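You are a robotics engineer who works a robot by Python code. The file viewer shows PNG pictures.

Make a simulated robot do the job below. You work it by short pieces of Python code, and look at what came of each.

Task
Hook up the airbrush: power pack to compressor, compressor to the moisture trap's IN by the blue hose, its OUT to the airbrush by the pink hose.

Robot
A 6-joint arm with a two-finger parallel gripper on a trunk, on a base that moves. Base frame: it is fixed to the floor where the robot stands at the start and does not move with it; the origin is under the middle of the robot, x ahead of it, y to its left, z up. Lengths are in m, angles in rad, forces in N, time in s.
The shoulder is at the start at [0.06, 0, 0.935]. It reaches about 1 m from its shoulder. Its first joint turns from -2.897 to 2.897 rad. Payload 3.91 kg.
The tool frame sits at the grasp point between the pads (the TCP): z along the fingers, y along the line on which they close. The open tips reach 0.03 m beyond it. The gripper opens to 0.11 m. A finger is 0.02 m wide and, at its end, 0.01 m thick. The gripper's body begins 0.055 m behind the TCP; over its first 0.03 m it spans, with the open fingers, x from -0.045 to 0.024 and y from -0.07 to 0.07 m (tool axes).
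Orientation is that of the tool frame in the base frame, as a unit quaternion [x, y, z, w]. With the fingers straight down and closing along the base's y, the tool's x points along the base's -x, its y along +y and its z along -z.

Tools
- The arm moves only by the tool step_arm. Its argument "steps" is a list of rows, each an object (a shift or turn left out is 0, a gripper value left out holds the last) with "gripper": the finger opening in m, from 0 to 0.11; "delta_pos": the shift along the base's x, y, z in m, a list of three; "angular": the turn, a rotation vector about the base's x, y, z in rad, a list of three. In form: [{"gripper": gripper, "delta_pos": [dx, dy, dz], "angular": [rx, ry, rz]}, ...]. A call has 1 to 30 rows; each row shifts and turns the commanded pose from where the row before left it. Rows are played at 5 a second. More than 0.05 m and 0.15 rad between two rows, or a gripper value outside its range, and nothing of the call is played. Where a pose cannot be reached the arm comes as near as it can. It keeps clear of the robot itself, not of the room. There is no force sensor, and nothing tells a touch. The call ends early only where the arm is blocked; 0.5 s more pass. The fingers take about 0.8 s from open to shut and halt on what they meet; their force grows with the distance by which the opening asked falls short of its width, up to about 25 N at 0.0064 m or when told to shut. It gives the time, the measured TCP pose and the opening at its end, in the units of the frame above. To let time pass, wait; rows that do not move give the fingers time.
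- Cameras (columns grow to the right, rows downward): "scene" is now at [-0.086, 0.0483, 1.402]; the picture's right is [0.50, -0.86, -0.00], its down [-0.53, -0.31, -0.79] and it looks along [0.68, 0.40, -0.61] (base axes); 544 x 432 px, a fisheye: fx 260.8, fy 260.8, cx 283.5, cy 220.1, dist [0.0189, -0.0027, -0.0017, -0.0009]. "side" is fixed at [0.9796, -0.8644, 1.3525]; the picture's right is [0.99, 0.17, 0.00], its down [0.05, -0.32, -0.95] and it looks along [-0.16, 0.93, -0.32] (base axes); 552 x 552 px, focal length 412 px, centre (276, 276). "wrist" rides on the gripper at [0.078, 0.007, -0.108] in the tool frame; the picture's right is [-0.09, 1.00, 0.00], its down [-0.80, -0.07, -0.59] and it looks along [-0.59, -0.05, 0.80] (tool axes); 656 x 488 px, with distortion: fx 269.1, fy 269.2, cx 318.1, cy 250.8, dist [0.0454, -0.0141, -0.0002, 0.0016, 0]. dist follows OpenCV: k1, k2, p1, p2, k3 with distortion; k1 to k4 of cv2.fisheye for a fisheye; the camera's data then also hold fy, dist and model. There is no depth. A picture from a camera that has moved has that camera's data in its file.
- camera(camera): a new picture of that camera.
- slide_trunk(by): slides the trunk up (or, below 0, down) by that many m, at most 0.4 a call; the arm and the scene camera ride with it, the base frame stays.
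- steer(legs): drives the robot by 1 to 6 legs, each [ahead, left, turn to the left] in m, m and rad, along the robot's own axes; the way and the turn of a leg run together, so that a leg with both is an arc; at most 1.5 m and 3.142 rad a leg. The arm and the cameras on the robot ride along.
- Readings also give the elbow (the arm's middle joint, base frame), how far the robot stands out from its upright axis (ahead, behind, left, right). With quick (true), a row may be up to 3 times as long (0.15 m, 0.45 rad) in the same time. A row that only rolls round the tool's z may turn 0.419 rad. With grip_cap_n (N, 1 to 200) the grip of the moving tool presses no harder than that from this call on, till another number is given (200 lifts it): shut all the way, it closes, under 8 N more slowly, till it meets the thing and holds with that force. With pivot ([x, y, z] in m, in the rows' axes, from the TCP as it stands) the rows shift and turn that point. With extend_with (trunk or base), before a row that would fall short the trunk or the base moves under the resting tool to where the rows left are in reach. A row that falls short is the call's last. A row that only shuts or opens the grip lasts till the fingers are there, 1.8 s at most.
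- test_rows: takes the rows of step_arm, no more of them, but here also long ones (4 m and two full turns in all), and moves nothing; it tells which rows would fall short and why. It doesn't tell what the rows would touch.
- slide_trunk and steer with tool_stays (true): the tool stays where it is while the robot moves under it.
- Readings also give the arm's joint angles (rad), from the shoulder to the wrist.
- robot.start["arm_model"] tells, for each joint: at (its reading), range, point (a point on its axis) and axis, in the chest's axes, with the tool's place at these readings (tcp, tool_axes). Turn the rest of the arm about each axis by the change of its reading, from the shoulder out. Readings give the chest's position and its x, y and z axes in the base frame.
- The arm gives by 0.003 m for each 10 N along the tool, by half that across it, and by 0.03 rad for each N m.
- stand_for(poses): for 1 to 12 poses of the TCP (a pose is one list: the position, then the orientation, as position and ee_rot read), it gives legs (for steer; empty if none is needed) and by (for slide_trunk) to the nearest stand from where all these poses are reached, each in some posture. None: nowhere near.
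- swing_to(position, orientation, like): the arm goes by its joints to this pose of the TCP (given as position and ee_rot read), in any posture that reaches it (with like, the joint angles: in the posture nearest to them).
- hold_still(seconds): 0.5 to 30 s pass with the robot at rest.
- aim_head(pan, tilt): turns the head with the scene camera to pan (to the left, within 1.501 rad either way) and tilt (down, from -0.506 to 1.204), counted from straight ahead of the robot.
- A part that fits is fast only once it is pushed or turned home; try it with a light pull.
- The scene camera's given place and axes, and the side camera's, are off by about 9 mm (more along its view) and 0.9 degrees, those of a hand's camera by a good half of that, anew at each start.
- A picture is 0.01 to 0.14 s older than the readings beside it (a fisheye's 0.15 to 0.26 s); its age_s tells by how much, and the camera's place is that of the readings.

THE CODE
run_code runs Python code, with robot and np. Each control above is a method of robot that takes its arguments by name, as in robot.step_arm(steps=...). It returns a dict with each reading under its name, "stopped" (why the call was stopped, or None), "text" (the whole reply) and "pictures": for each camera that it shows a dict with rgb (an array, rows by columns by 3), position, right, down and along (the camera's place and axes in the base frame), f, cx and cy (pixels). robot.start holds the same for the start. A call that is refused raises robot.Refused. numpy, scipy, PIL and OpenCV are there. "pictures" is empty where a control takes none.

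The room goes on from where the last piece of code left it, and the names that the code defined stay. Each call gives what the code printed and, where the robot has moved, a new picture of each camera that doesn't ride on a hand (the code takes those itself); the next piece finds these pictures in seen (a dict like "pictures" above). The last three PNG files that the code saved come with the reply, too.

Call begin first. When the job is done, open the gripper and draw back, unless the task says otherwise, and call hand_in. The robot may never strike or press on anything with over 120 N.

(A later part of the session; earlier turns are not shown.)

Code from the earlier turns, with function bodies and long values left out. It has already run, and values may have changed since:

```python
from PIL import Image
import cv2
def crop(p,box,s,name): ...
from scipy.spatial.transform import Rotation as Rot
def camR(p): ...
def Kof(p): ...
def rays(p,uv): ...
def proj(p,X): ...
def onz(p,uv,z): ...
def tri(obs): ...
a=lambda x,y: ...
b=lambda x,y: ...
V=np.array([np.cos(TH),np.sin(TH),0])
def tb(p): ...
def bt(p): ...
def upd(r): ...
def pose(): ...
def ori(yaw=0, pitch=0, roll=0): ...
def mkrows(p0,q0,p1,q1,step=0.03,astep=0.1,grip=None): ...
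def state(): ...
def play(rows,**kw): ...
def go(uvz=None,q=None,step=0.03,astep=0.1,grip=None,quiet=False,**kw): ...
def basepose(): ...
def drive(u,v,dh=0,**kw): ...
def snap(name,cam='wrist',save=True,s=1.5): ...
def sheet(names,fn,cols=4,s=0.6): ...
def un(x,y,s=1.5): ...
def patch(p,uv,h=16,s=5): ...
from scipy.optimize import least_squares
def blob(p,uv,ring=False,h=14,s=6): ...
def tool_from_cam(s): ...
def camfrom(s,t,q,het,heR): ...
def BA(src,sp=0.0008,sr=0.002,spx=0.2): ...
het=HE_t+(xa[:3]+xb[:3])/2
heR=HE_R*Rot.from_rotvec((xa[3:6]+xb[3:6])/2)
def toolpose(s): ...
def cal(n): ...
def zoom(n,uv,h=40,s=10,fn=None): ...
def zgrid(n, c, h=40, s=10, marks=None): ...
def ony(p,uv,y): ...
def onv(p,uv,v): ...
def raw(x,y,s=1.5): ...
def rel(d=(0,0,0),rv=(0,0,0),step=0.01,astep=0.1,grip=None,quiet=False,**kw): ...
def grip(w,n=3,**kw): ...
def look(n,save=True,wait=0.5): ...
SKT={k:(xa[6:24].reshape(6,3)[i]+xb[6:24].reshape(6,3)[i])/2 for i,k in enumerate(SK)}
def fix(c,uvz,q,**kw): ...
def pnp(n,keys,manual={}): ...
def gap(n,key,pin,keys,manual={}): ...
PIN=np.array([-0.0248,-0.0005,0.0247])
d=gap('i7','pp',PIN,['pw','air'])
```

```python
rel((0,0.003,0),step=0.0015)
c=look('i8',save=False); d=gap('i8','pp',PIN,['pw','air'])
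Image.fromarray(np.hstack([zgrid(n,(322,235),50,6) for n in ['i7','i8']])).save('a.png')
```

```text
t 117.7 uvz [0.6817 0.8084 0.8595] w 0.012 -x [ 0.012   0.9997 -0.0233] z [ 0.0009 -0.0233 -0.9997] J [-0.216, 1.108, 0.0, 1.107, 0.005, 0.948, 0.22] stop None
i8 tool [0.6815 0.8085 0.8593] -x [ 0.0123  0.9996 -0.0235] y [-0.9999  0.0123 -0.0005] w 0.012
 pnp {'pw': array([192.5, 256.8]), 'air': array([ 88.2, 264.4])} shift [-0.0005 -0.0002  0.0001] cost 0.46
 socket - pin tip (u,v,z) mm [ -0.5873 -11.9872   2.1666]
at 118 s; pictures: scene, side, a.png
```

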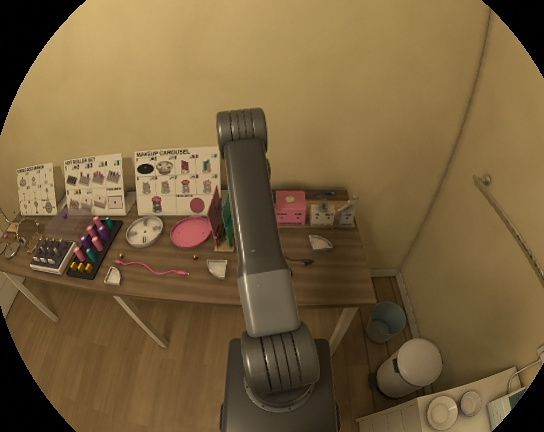

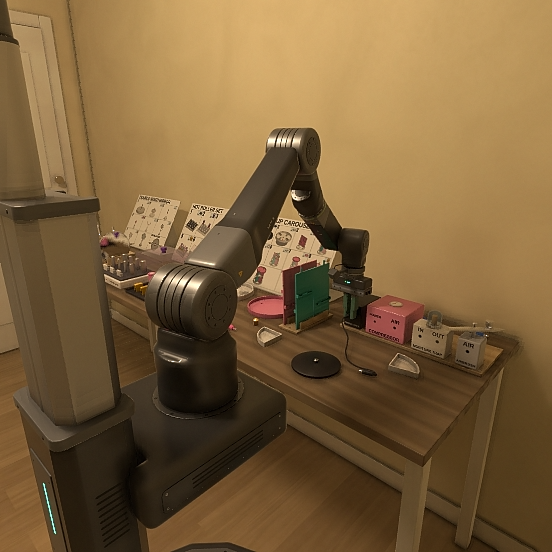

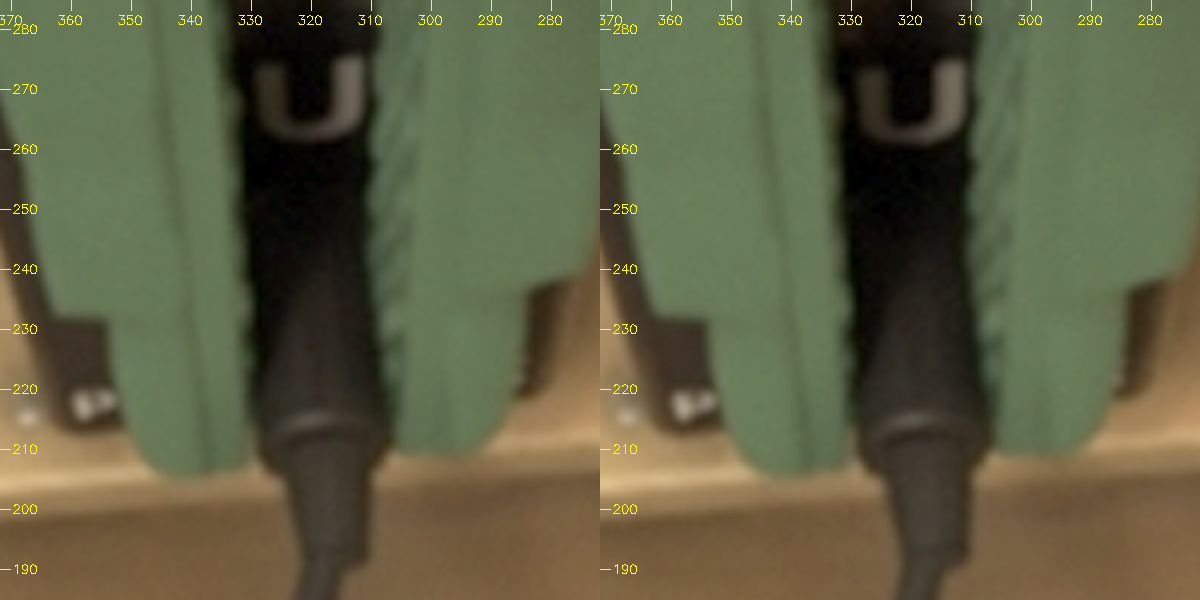

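```python
rel((0,-0.009,-0.001),step=0.002)
c=look('i9',save=False); d=gap('i9','pp',PIN,['pw','air'])
rel((0,0.007,0),step=0.002)
c=look('i10',save=False); d=gap('i10','pp',PIN,['pw','air'])
rel((0,-0.0045,0),step=0.002)
grip(0.03)
rel((0,-0.015,0.035),step=0.008)
look('i11')
```

```text
t 119.6 uvz [0.6816 0.8078 0.8591] w 0.012 -x [0.0138 0.9999 0.0008] z [ 0.0027  0.0008 -1.    ] J [-0.22, 1.094, 0.0, 1.138, -0.005, 0.906, 0.232] stop None
i9 tool [0.6812 0.8079 0.8589] -x [0.0139 0.9999 0.0025] y [-0.9999  0.0139 -0.0029] w 0.012
 pnp {'pw': array([192.7, 256.9]), 'air': array([ 88.7, 264.6])} shift [-0.0003 -0.0002  0.0001] cost 0.33
 socket - pin tip (u,v,z) mm [ -0.5763 -11.9769   1.9381]
t 121.1 uvz [0.6816 0.8082 0.8594] w 0.012 -x [ 0.0121  0.9998 -0.0135] z [ 0.0039 -0.0136 -0.9999] J [-0.216, 1.105, 0.0, 1.115, 0.0, 0.935, 0.225] stop None
i10 tool [0.6809 0.8087 0.8598] -x [ 0.0131  0.9998 -0.0153] y [-0.9999  0.0131 -0.0027] w 0.012
 pnp {'pw': array([192.6, 256.7]), 'air': array([ 88.6, 264.3])} shift [-0.0002 -0.0006 -0.0003] cost 0.43
 socket - pin tip (u,v,z) mm [ -0.4488 -11.9468   1.9237]
t 122.4 uvz [0.6817 0.808  0.8592] w 0.012 -x [ 0.012   0.9999 -0.0072] z [ 0.0006 -0.0072 -1.    ] J [-0.218, 1.098, 0.0, 1.131, 0.0, 0.916, 0.227] stop None
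t 123.6 uvz [0.6806 0.8078 0.861 ] w 0.0299 -x [ 0.012   0.9999 -0.0072] z [ 0.0006 -0.0072 -1.    ] J [-0.218, 1.096, 0.0, 1.129, -0.002, 0.92, 0.229] stop None
t 125.0 uvz [0.6817 0.7936 0.8965] w 0.0299 -x [ 0.012   0.9999 -0.0072] z [ 0.0006 -0.0072 -1.    ] J [-0.222, 1.014, 0.0, 1.185, -0.002, 0.946, 0.23] stop None
i11 tool [0.6815 0.7942 0.8961] -x [ 0.0132  0.9999 -0.0057] y [-0.9999  0.0132 -0.0024] w 0.0299
at 125 s; pictures: scene, side, i11.png
```

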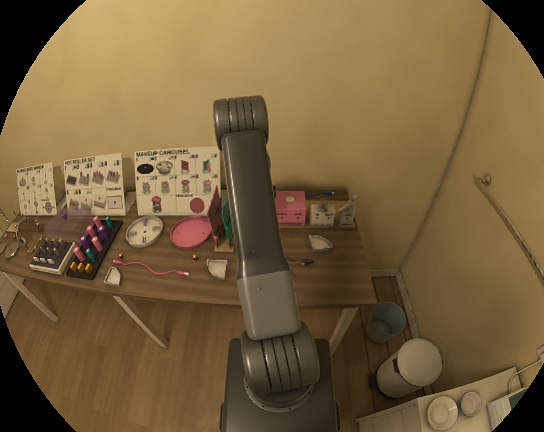

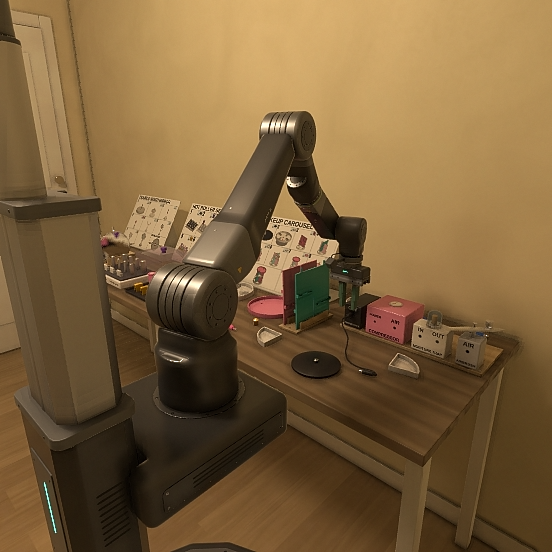

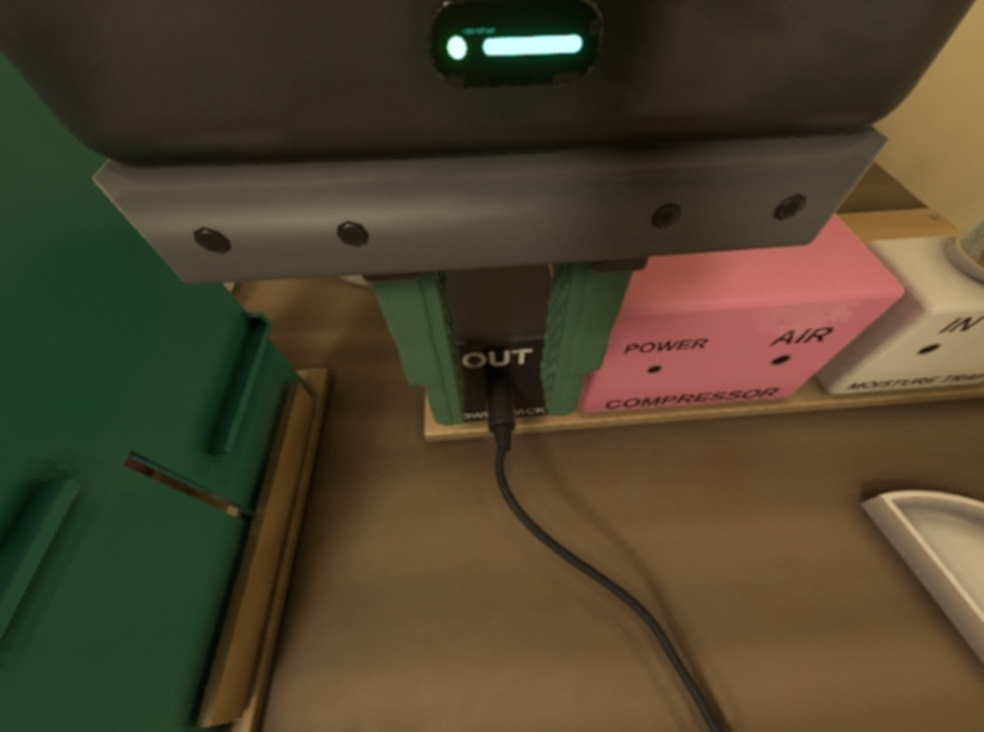

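```python
go([0.70,0.80,0.95],ori(0,0))
go([0.69,0.885,0.935],ori(0,-5),step=0.02)
c=look('j1',save=False)
Image.fromarray(zgrid('j1',proj(c,SKT['pp']-0.015*V)[0],45,9,proj(c,SKT['pp']))).save('a.png')
go([0.78,0.75,0.98],ori(-30,0))
go([0.86,0.62,0.92],ori(-90,0),grip=0.05)
look('j2')
```

```text
t 126.4 uvz [0.6998 0.7992 0.9489] w 0.0299 -x [0.0031 1.     0.0045] z [ 0.0002  0.0045 -1.    ] J [-0.192, 0.939, 0.0, 1.161, -0.003, 1.038, 0.192] stop None
t 127.8 uvz [0.6875 0.8843 0.9337] w 0.0299 -x [-0.0042  0.9966 -0.0821] z [-0.0034 -0.0821 -0.9966] J [-0.178, 1.175, 0.0, 0.7, 0.019, 1.347, 0.166] stop None
j1 tool [0.687  0.883  0.9343] -x [-0.0028  0.9961 -0.088 ] y [-1.     -0.0024  0.0039] w 0.0299
t 130.6 uvz [0.7833 0.7535 0.9805] w 0.0299 -x [ 0.5011  0.8654 -0.    ] z [ 0.  0. -1.] J [-0.059, 0.808, 0.0, 1.312, -0.002, 1.019, 0.579] stop None
t 133.2 uvz [0.8594 0.6165 0.9204] w 0.0498 -x [ 1.     -0.0005 -0.0008] z [-0.0008 -0.0044 -1.    ] J [0.106, 0.731, 0.0, 1.738, 0.002, 0.677, 1.461] stop None
j2 tool [0.8596 0.6173 0.92  ] -x [ 1.      0.0003 -0.0017] y [-0.0003  1.     -0.0065] w 0.0498
at 134 s; pictures: scene, side, a.png, j2.png
```

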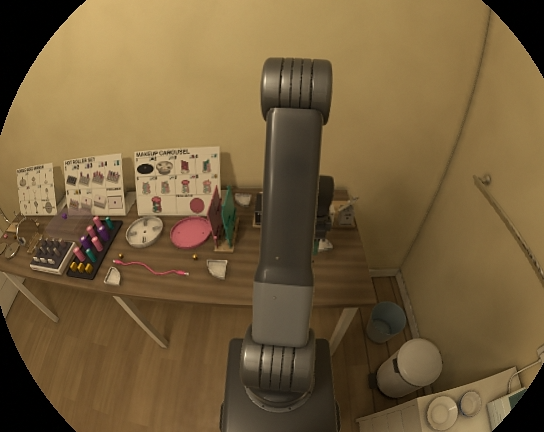

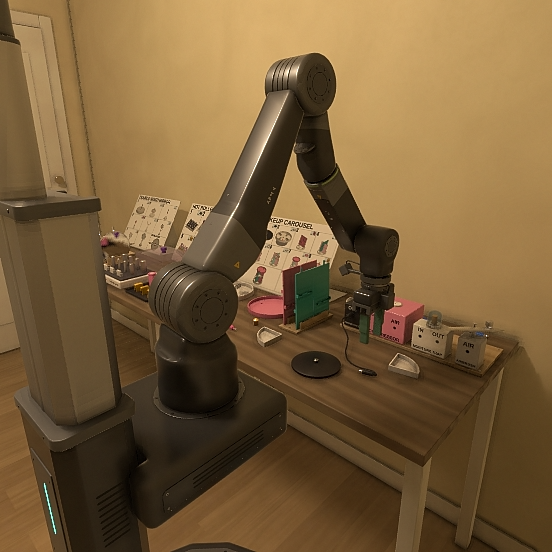

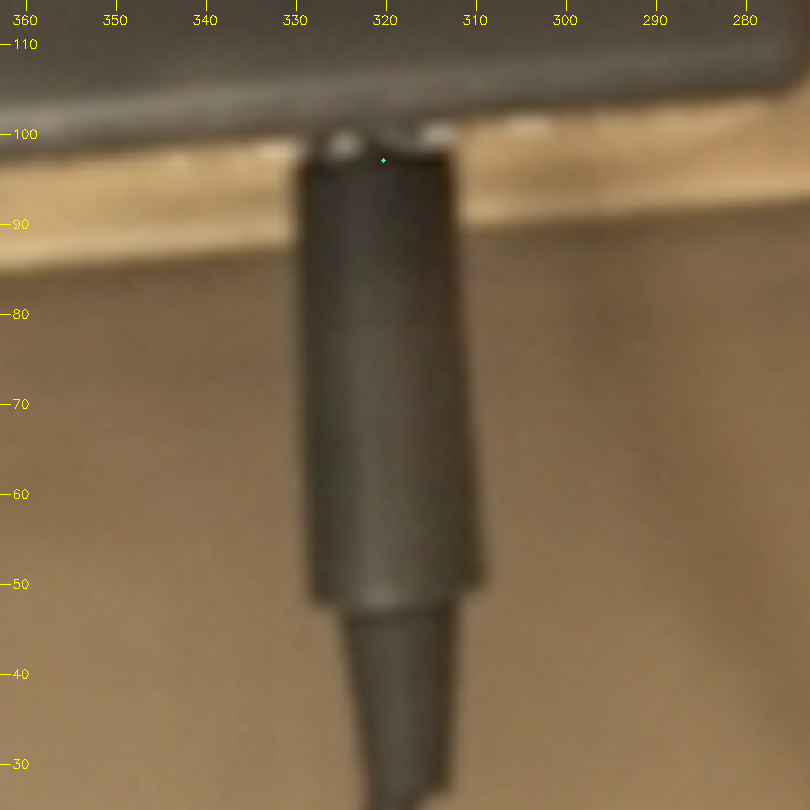

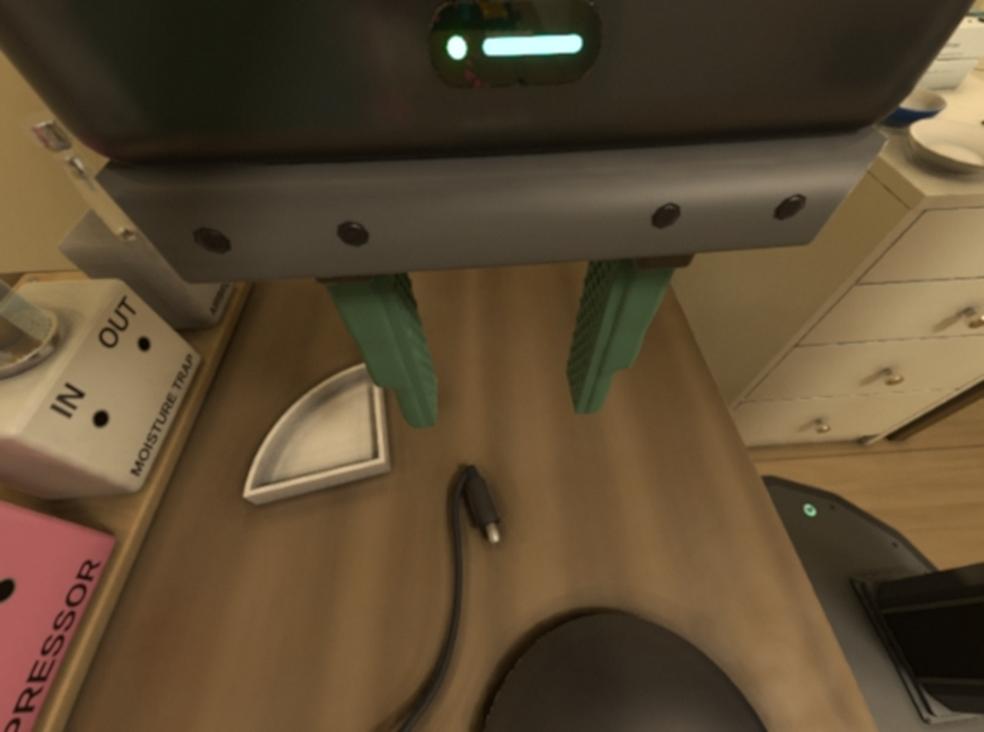

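```python
go([0.86,0.63,0.87],ori(0,0),astep=0.12)
look('j3')
go([0.82,0.61,0.87],ori(90,0),astep=0.12)
look('j4')
```

```text
t 137.0 uvz [0.8611 0.6329 0.8705] w 0.0498 -x [ 0.0031  1.     -0.    ] z [ 0.  0. -1.] J [0.101, 0.857, 0.0, 1.702, -0.002, 0.581, -0.101] stop None
j3 tool [0.8599 0.6323 0.8709] -x [ 0.0034  1.     -0.0015] y [-1.      0.0034 -0.001 ] w 0.0498
t 140.7 uvz [0.8202 0.6118 0.869 ] w 0.0498 -x [-1.     -0.0058  0.0044] z [-0.0044  0.0008 -1.    ] J [0.016, 0.829, 0.0, 1.789, 0.01, 0.522, -1.607] stop None
j4 tool [0.8202 0.6111 0.8696] -x [-1.     -0.0055  0.0049] y [ 0.0055 -1.     -0.0014] w 0.0498
at 141 s; pictures: scene, side, j3.png, j4.png
```

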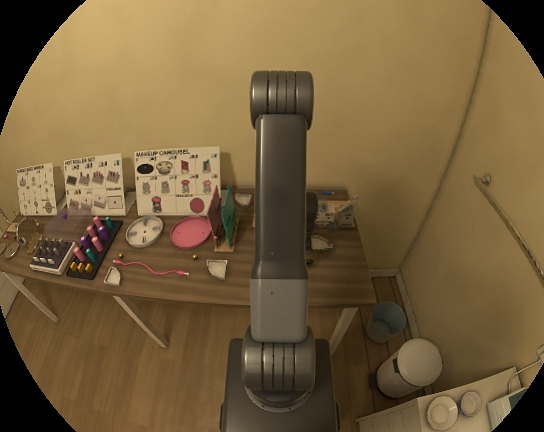

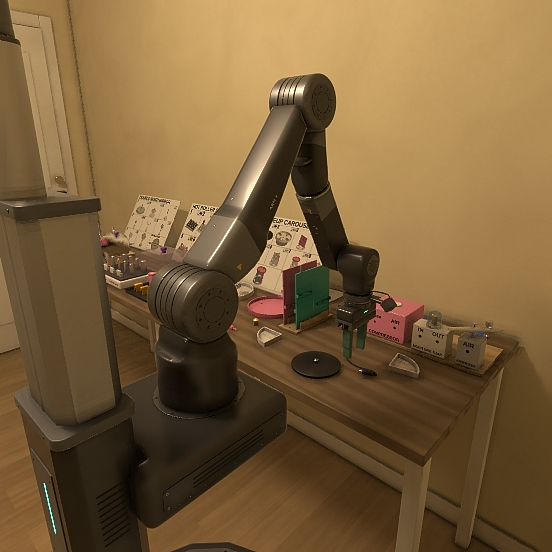

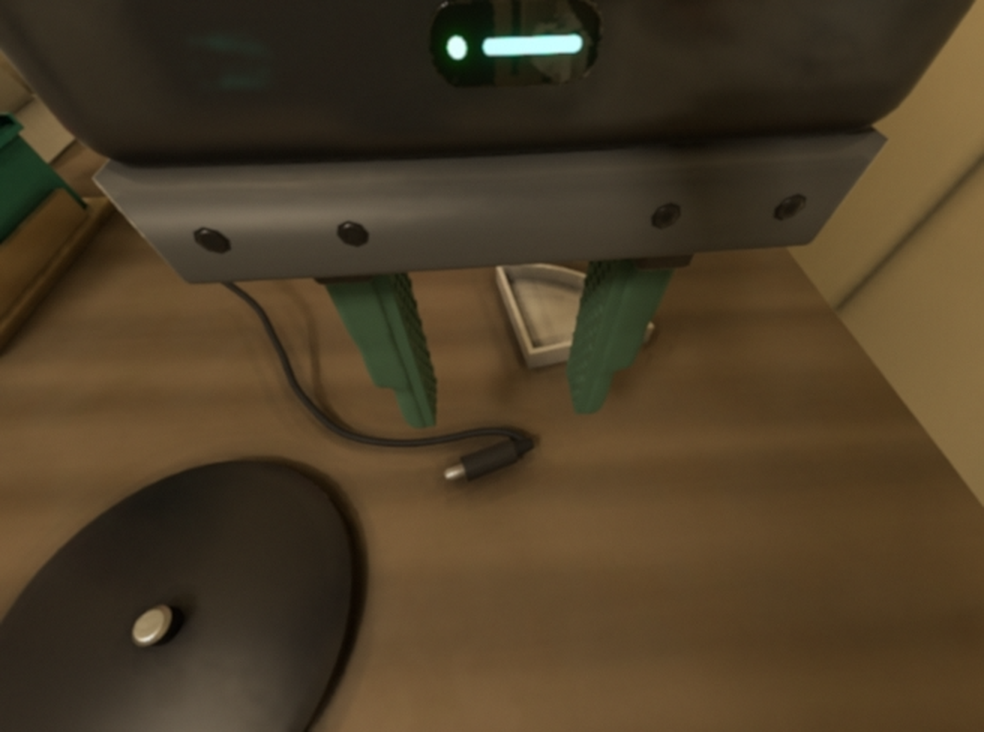

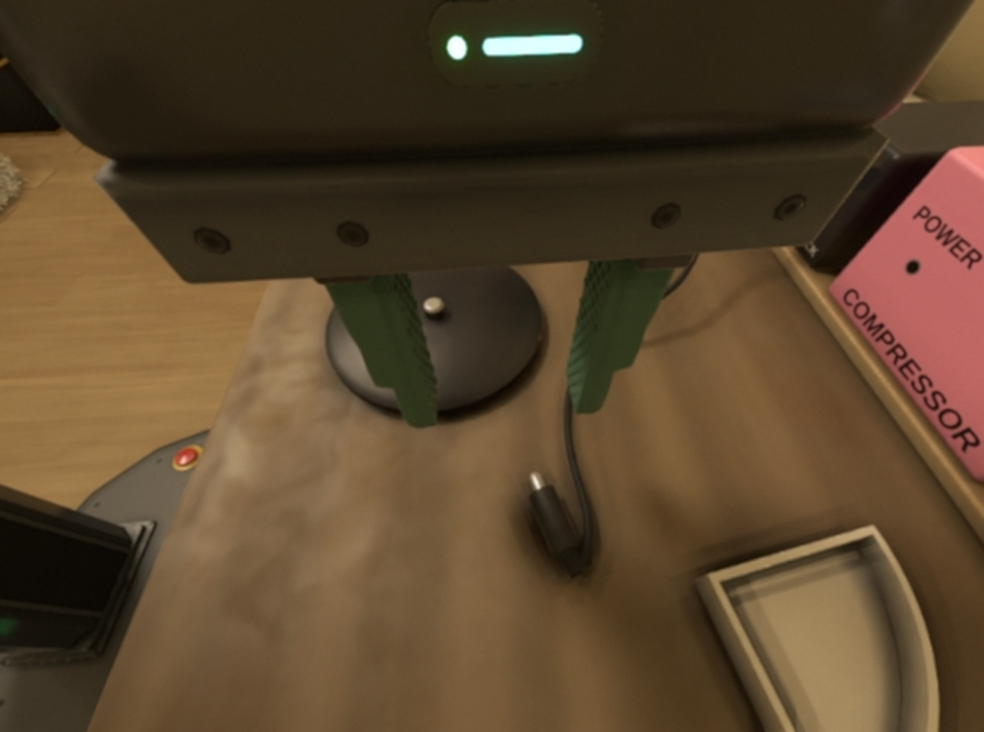

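```python
def topview(n,u0,v0,h=0.06,z=0.785,res=0.0002,draw=None):
    c=cal(n); N=int(2*h/res)
    uu,vv=np.meshgrid(u0-h+res*np.arange(N),v0+h-res*np.arange(N))
    X=tb(np.c_[uu.ravel(),vv.ravel(),np.full(N*N,z)])
    m=proj(c,X).reshape(N,N,2).astype(np.float32)
    P=cv2.remap(c['rgb'],m[...,0],m[...,1],cv2.INTER_CUBIC)
    P=np.clip(255*(P/255.)**0.75*1.15,0,255).astype(np.uint8)
    f=lambda u,v:(int(round((u-u0+h)/res)),int(round((v0+h-v)/res)))
    st=0.01 if h<0.08 else 0.05
    for u in np.arange(np.ceil((u0-h)/st)*st,u0+h,st):
        x,_=f(u,0); cv2.line(P,(x,0),(x,8),(255,255,0),1); cv2.putText(P,'%d'%round(u*1000),(x-13,22),0,0.4,(255,255,0),1)
        for v in np.arange(np.ceil((v0-h)/st)*st,v0+h,st): cv2.circle(P,f(u,v),1,(255,255,0),-1)
    for v in np.arange(np.ceil((v0-h)/st)*st,v0+h,st):
        _,y=f(0,v); cv2.putText(P,'%d'%round(v*1000),(2,y+4),0,0.4,(255,255,0),1)
    if draw is not None:
        for poly in draw: cv2.polylines(P,[np.array([f(*p[:2]) for p in poly])],True,(0,255,255),1)
    return P
for nm,l in {'tip':[('j2',494,542),('j3',445,475),('j4',534,473)],'boot':[('j2',470,466),('j3',533,442),('j4',577,574)]}.items():
    X,e=tri([(cal(n),un(x,y)) for n,x,y in l]); print(nm,bt(X),e)
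Image.fromarray(np.hstack([topview(n,0.85,0.63) for n in ['j2','j3','j4']])).save('a.png')
```

```text
tip [0.8306 0.6248 0.7844] [array([0.2, 0.2]), array([ 0.2, -0.2]), array([0., 0.])]
boot [0.8746 0.6367 0.7858] [array([0.6, 0.6]), array([ 0.8, -0.5]), array([ 0.4, -0.2])]
at 141 s; pictures: a.png
```

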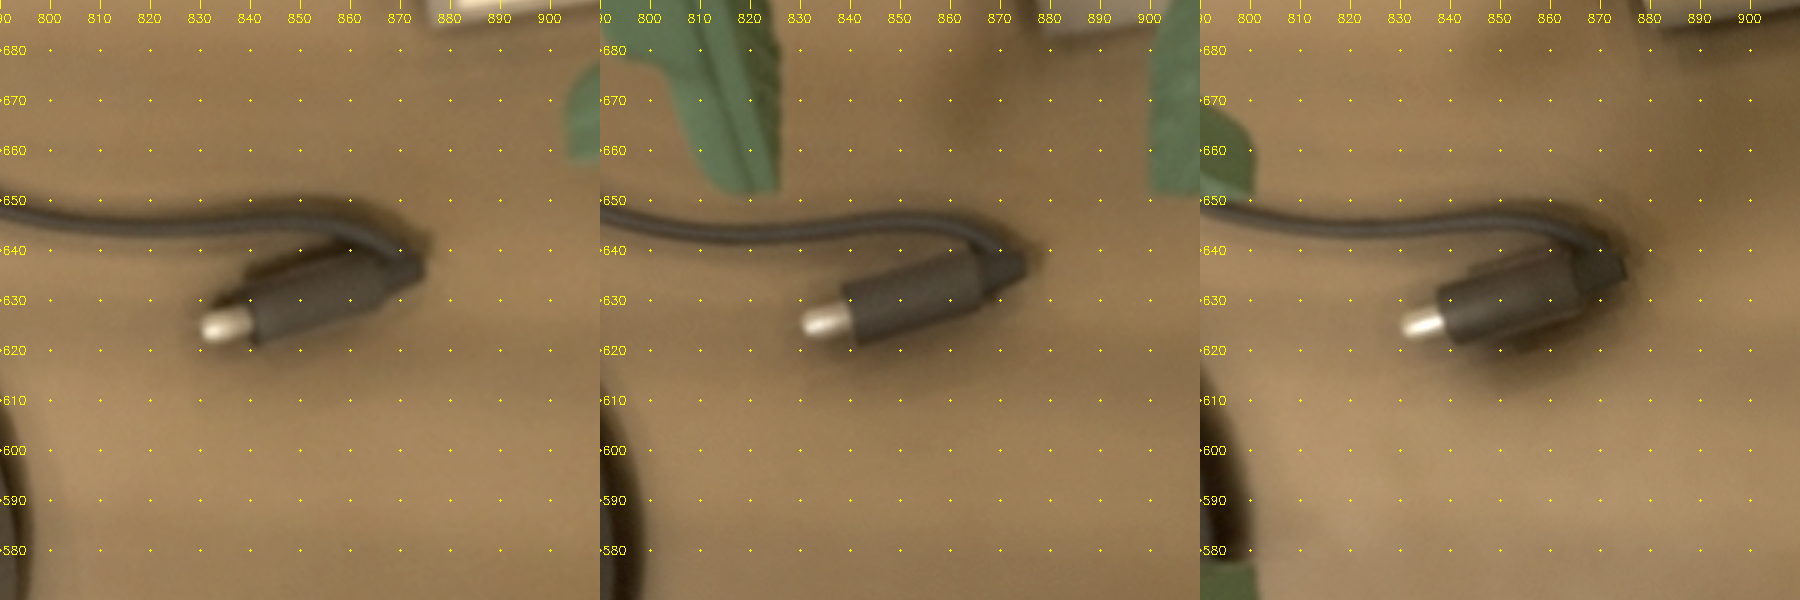

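```python
def dirv(yaw): return np.array([-np.sin(np.radians(yaw)),np.cos(np.radians(yaw)),0])
def yawof(d): return np.degrees(np.arctan2(-d[0],d[1]))
tip=np.array([0.8306,0.6248,0]); boot=np.array([0.8746,0.6367,0]); y=yawof(tip-boot); print(y)
ctr=tip+0.002*dirv(y)+np.array([0,-0.0005,0])
go([ctr[0],ctr[1],0.83],ori(y,0),grip=0.011,step=0.015)
c=look('m1',save=False)
fix(c,[ctr[0],ctr[1],0.818],ori(y,0),step=0.005)
c=look('m2',save=False)
fix(c,[ctr[0],ctr[1],0.8115],ori(y,0),step=0.003)
c=look('m3')
```

```text
105.13384630870267
t 142.2 uvz [0.8277 0.6224 0.8292] w 0.0112 -x [-0.9663 -0.2574 -0.0009] z [ 0.0024 -0.0055 -1.    ] J [0.03, 0.937, 0.0, 1.742, -0.003, 0.468, -1.864] stop None
m1 tool [0.8276 0.6216 0.8297] -x [-0.9662 -0.2577 -0.0004] y [ 0.2577 -0.9662  0.0065] w 0.0112
fix [ 0.0011  0.0022 -0.0117] [0.351  0.1178 0.199 ]
t 143.6 uvz [0.8298 0.6259 0.8179] w 0.0112 -x [-0.9642 -0.2653 -0.002 ] z [ 0.0018  0.0008 -1.    ] J [0.035, 0.965, 0.0, 1.733, -0.003, 0.442, -1.874] stop None
m2 tool [0.8295 0.6246 0.8185] -x [-0.9639 -0.2661 -0.0038] y [ 0.2661 -0.9639  0.0004] w 0.0112
fix [-0.0008 -0.0008 -0.007 ] [-0.0378  0.2163 -0.2992]
t 145.2 uvz [0.8271 0.6258 0.8106] w 0.0112 -x [-0.9663 -0.2574 -0.0023] z [ 0.0026 -0.001  -1.    ] J [0.03, 0.981, 0.0, 1.733, -0.003, 0.428, -1.862] stop None
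m3 tool [0.8281 0.6239 0.8111] -x [-0.9662 -0.2579 -0.0029] y [ 0.2579 -0.9662  0.0008] w 0.0112
at 146 s; pictures: scene, side, m3.png
```

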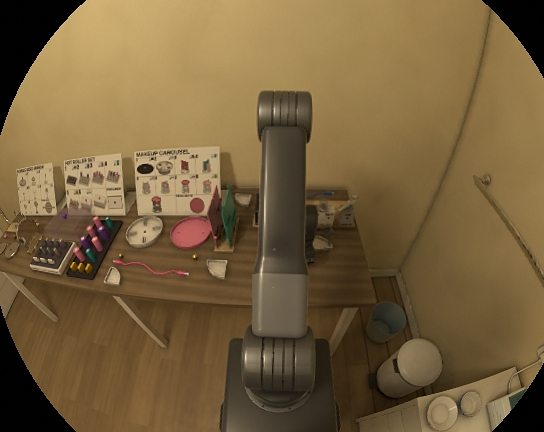

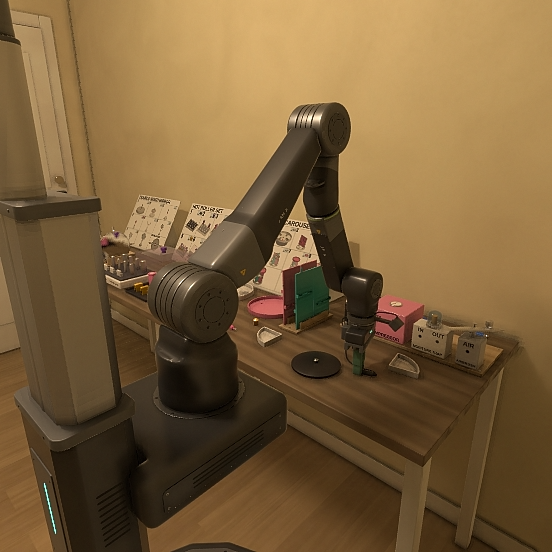

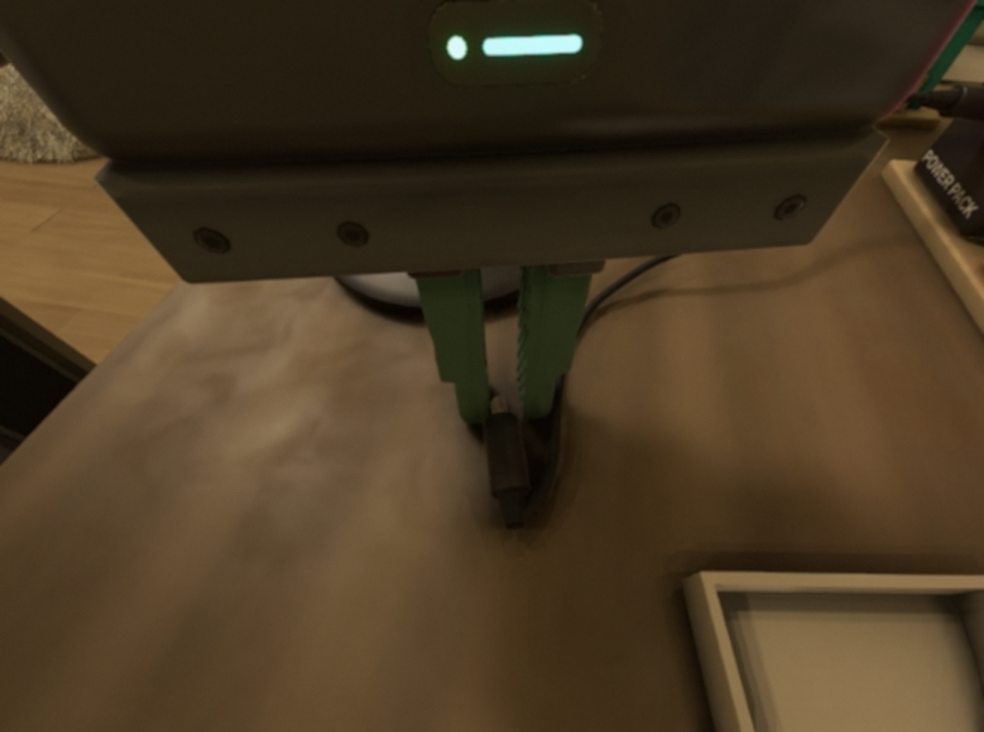

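```python
grip(0.0,grip_cap_n=8)
p,_=pose(); pv=tb(boot); pv[2]=p[2]
rel((0,0,0.001))
rel((0,0,0),(0,0,50),astep=0.07,pivot=(pv-p).tolist())
look('m4')
grip(0.014,grip_cap_n=200)
rel((0,0,0.04),step=0.01)
grip(0.04,n=1)
c=look('m5')
Image.fromarray(topview('m5',0.86,0.62)).save('a.png')
```

```text
t 147.3 uvz [0.8268 0.6259 0.8107] w 0.0046 -x [-0.9663 -0.2574 -0.0017] z [ 0.001   0.0026 -1.    ] J [0.03, 0.981, 0.0, 1.733, -0.002, 0.424, -1.864] stop None
t 147.6 uvz [0.8268 0.6256 0.8109] w 0.0046 -x [-0.9663 -0.2574 -0.0017] z [ 0.001   0.0026 -1.    ] J [0.03, 0.979, 0.0, 1.735, -0.002, 0.424, -1.864] stop None
t 150.6 uvz [0.8537 0.5919 0.8127] w 0.0046 -x [-0.4259 -0.9047  0.0072] z [-0.0068 -0.0047 -1.    ] J [0.098, 0.96, 0.0, 1.808, 0.012, 0.377, -2.817] stop None
m4 tool [0.8523 0.591  0.8125] -x [-0.4253 -0.905   0.0068] y [ 0.905  -0.4253 -0.0024] w 0.0046
t 152.0 uvz [0.8521 0.5915 0.8121] w 0.0136 -x [-0.4224 -0.9064  0.0082] z [-0.0037 -0.0073 -1.    ] J [0.096, 0.962, 0.0, 1.808, 0.012, 0.377, -2.813] stop None
t 153.2 uvz [0.8529 0.5928 0.8538] w 0.0136 -x [-0.4224 -0.9064  0.0082] z [-0.0037 -0.0073 -1.    ] J [0.098, 0.859, 0.0, 1.82, 0.009, 0.468, -2.813] stop None
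t 154.0 uvz [0.852  0.5914 0.8531] w 0.0395 -x [-0.4259 -0.9048  0.0008] z [-0.0043  0.0011 -1.    ] J [0.096, 0.857, 0.0, 1.826, 0.012, 0.454, -2.815] stop None
m5 tool [0.8519 0.5905 0.8532] -x [-0.4252 -0.9051 -0.0005] y [ 0.9051 -0.4252 -0.0047] w 0.0395
at 155 s; pictures: scene, side, m4.png, m5.png, a.png
```

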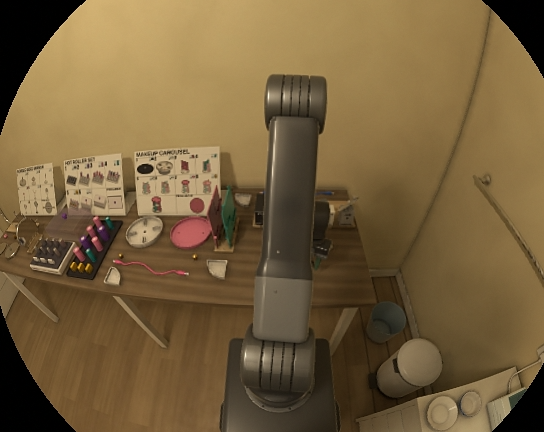

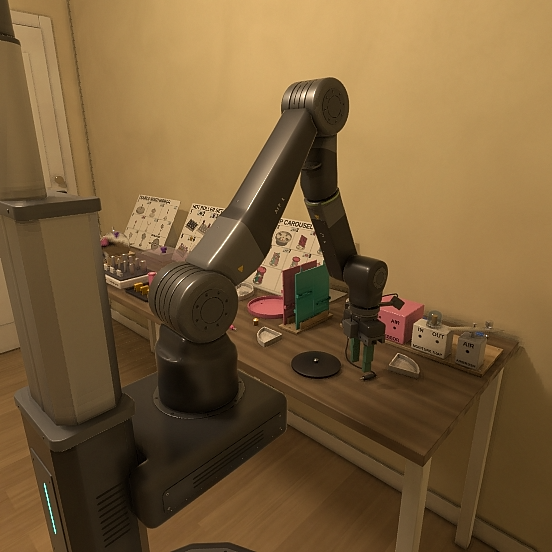

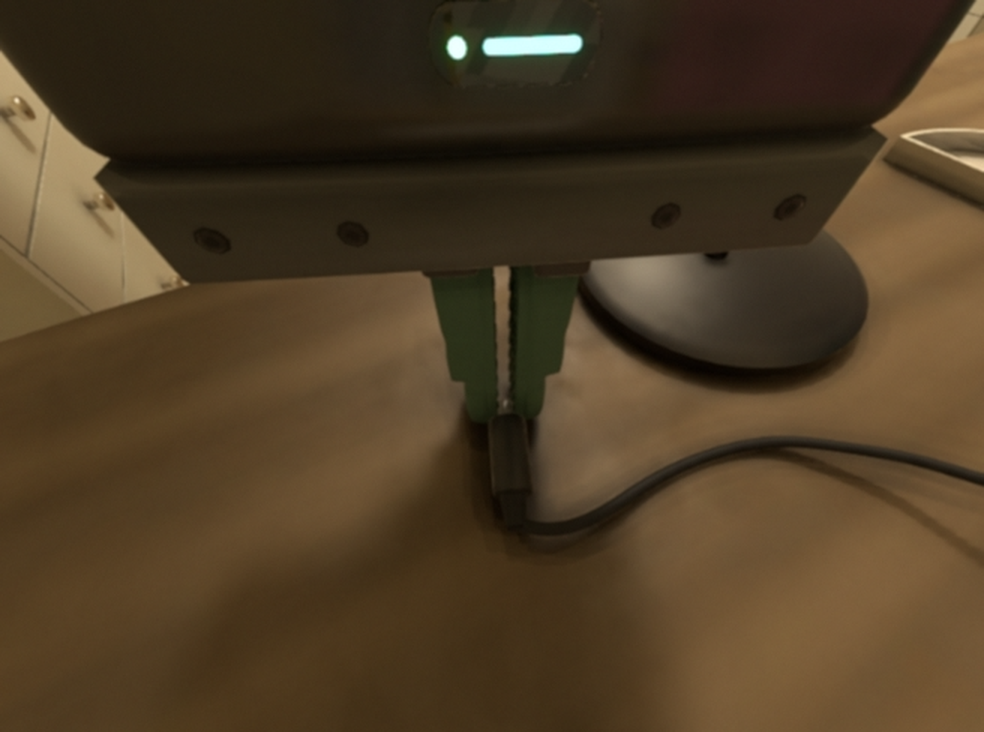

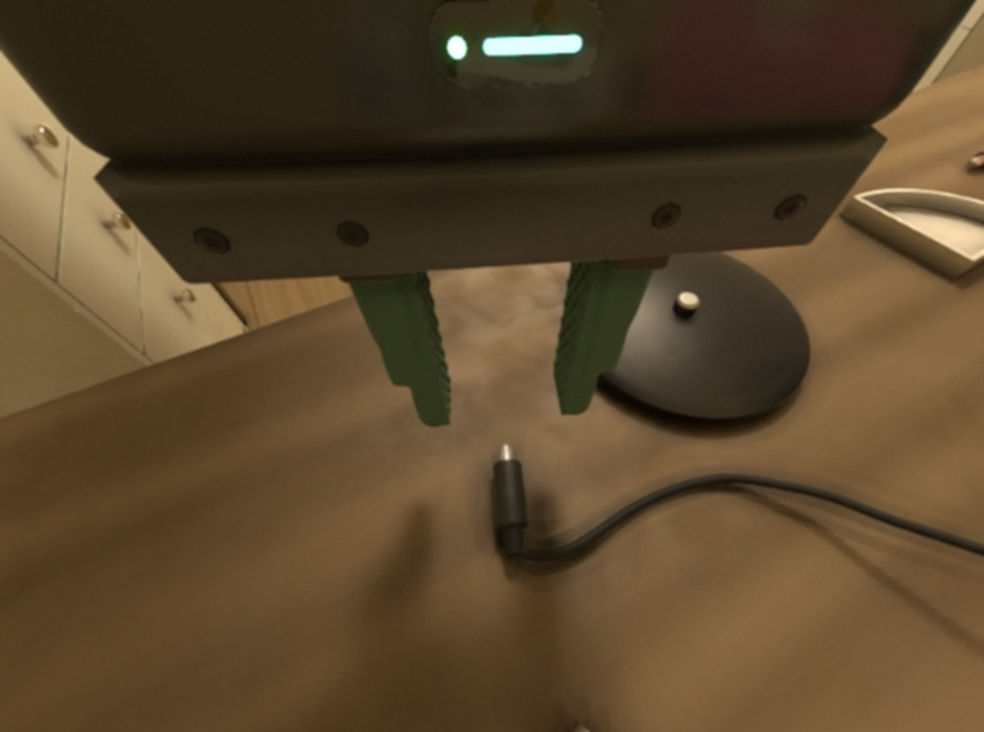

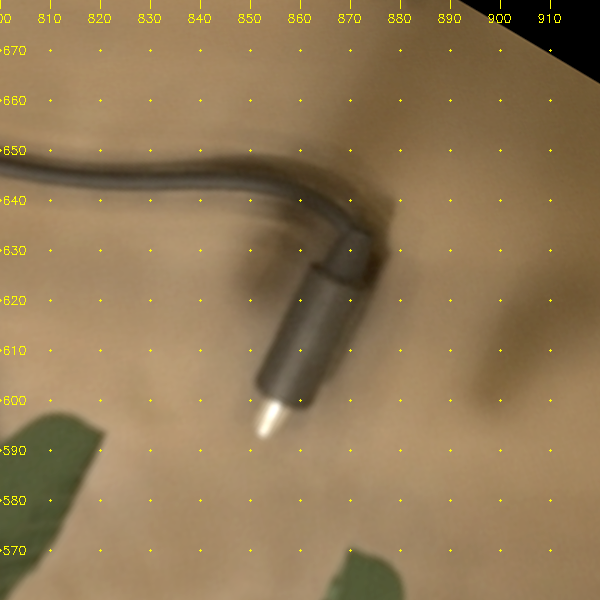

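```python
def grasp(tip,boot,back,w,name,zg=0.8105,pitch=0):
    tip=np.r_[tip,0]; boot=np.r_[boot,0]; y=yawof(tip-boot); ctr=tip-back*dirv(y); print('yaw',y,'ctr',ctr)
    go([ctr[0],ctr[1],zg+0.02],ori(y,pitch),grip=w,step=0.015,quiet=True)
    c=look(name+'a',save=False)
    fix(c,[ctr[0],ctr[1],zg+0.008],ori(y,pitch),step=0.005,quiet=True)
    c=look(name+'b',save=False)
    d=np.array([ctr[0],ctr[1],zg])-bt(c['t']); d[:2]*=0.5
    rel(d,step=0.003,quiet=True)
    return look(name+'c',save=False)
grasp((0.852,0.5925),(0.8712,0.634),0.026,0.022,'n')
grip(0.0,grip_cap_n=8); grip(0.0,grip_cap_n=200)
c=look('nd')
Image.fromarray(np.hstack([zgrid('nc',(322,225),55,7),zgrid('nd',(322,225),55,7)])).save('a.png')
```

```text
yaw 155.17235071254348 ctr [0.8629 0.6161 0.    ]
na tool [0.8626 0.6154 0.8296] -x [-0.4153 -0.9097 -0.0007] y [ 0.9097 -0.4153  0.0027] w 0.0217
fix [ 0.0003  0.0007 -0.0111] [ 0.0274  0.1593 -0.2918]
nb tool [0.8644 0.6163 0.8193] -x [-0.4218 -0.9067  0.0037] y [ 0.9067 -0.4219 -0.0034] w 0.0217
nc tool [0.8648 0.6164 0.8103] -x [-0.4211 -0.907   0.0028] y [ 0.907  -0.4211 -0.0026] w 0.0217
t 160.7 uvz [0.8645 0.6165 0.8105] w 0.0128 -x [-0.4219 -0.9066  0.0058] z [-0.0039 -0.0045 -1.    ] J [0.117, 0.986, 0.0, 1.724, 0.009, 0.438, -2.834] stop None
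t 161.5 uvz [0.8642 0.6167 0.8102] w 0.0119 -x [-0.4202 -0.9074  0.0047] z [-0.007  -0.0019 -1.    ] J [0.117, 0.986, 0.0, 1.724, 0.012, 0.431, -2.838] stop None
nd tool [0.8647 0.6166 0.8101] -x [-0.4209 -0.9071  0.0026] y [ 0.9071 -0.4209 -0.0048] w 0.0119
at 162 s; pictures: scene, side, nd.png, a.png
```

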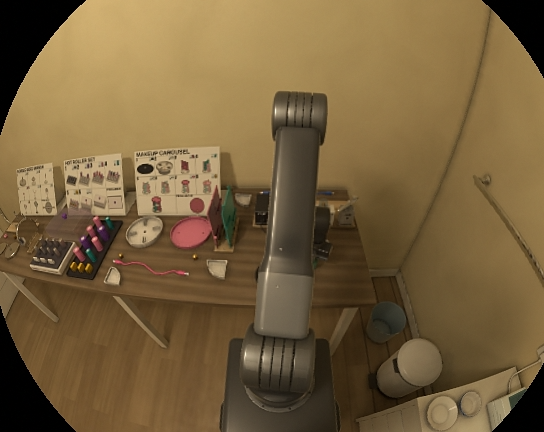

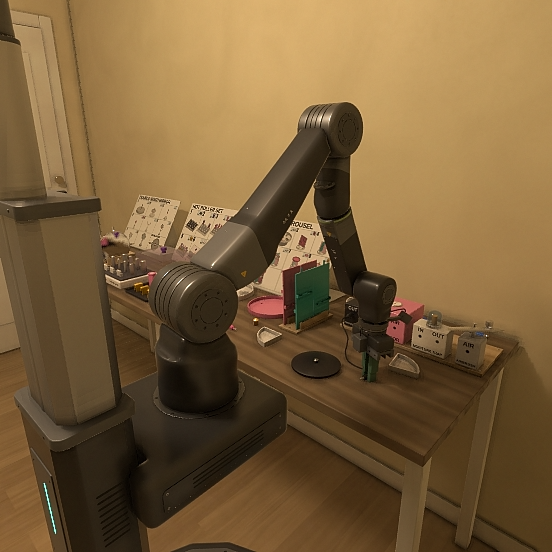

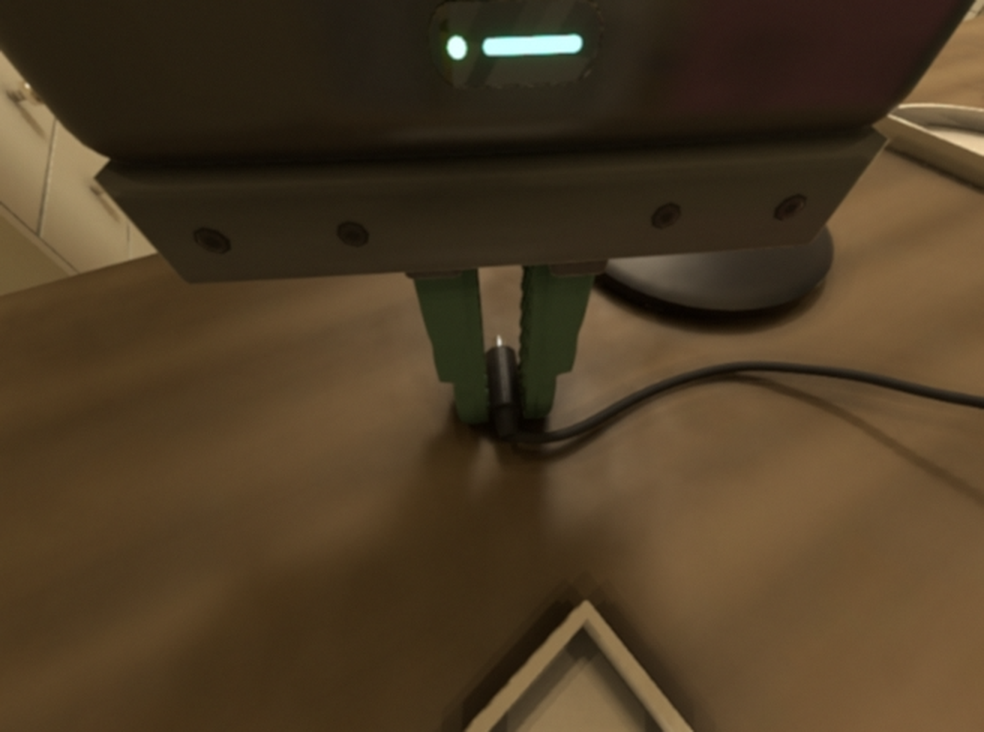

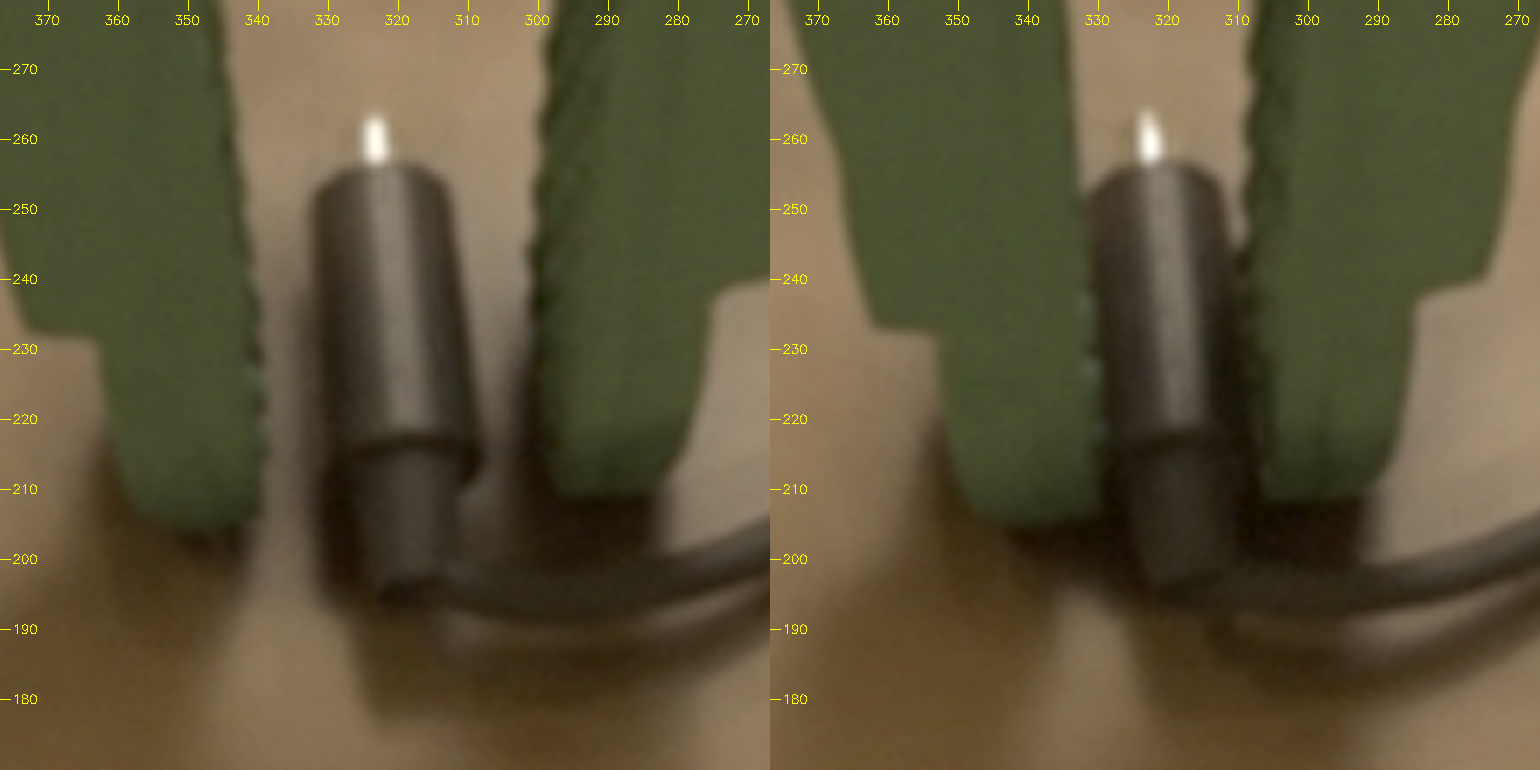

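```python
rel((0,0,0.02),step=0.01)
go([0.80,0.66,0.99],ori(150,0),step=0.015)
look('o1')
go([0.79,0.68,0.99],ori(75,0),step=0.015,astep=0.1)
look('o2')
go([0.78,0.70,0.98],ori(0,0),step=0.015,astep=0.1)
look('o3')
```

```text
t 162.8 uvz [0.8633 0.6182 0.8307] w 0.0119 -x [-0.4202 -0.9074  0.0033] z [-0.0041 -0.0017 -1.    ] J [0.115, 0.937, 0.0, 1.735, 0.01, 0.469, -2.834] stop None
t 165.6 uvz [0.8016 0.6609 0.9908] w 0.0119 -x [-0.4994 -0.8664  0.0019] z [-0.0014 -0.0015 -1.    ] J [-0.031, 0.641, 0.0, 1.604, -0.002, 0.899, -2.59] stop None
o1 tool [0.801  0.6602 0.9903] -x [-0.5005 -0.8657  0.0008] y [ 0.8657 -0.5005  0.0009] w 0.0119
t 169.3 uvz [0.7879 0.6773 0.9887] w 0.0119 -x [-0.9652  0.2615 -0.0026] z [ 0.0023 -0.0017 -1.    ] J [-0.054, 0.667, 0.0, 1.56, -0.002, 0.918, -1.255] stop None
o2 tool [0.7885 0.6762 0.989 ] -x [-0.9657  0.2595 -0.0031] y [-0.2595 -0.9657  0.003 ] w 0.0119
t 173.0 uvz [0.7781 0.7003 0.9799] w 0.0119 -x [ 0.0004  1.     -0.0001] z [ 0.0045 -0.0001 -1.    ] J [-0.072, 0.719, 0.0, 1.494, -0.005, 0.929, 0.07] stop None
o3 tool [0.7785 0.6999 0.9798] -x [-0.0035  1.     -0.0019] y [-1.     -0.0035 -0.0038] w 0.0119
at 174 s; pictures: scene, side, o1.png, o2.png, o3.png
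```

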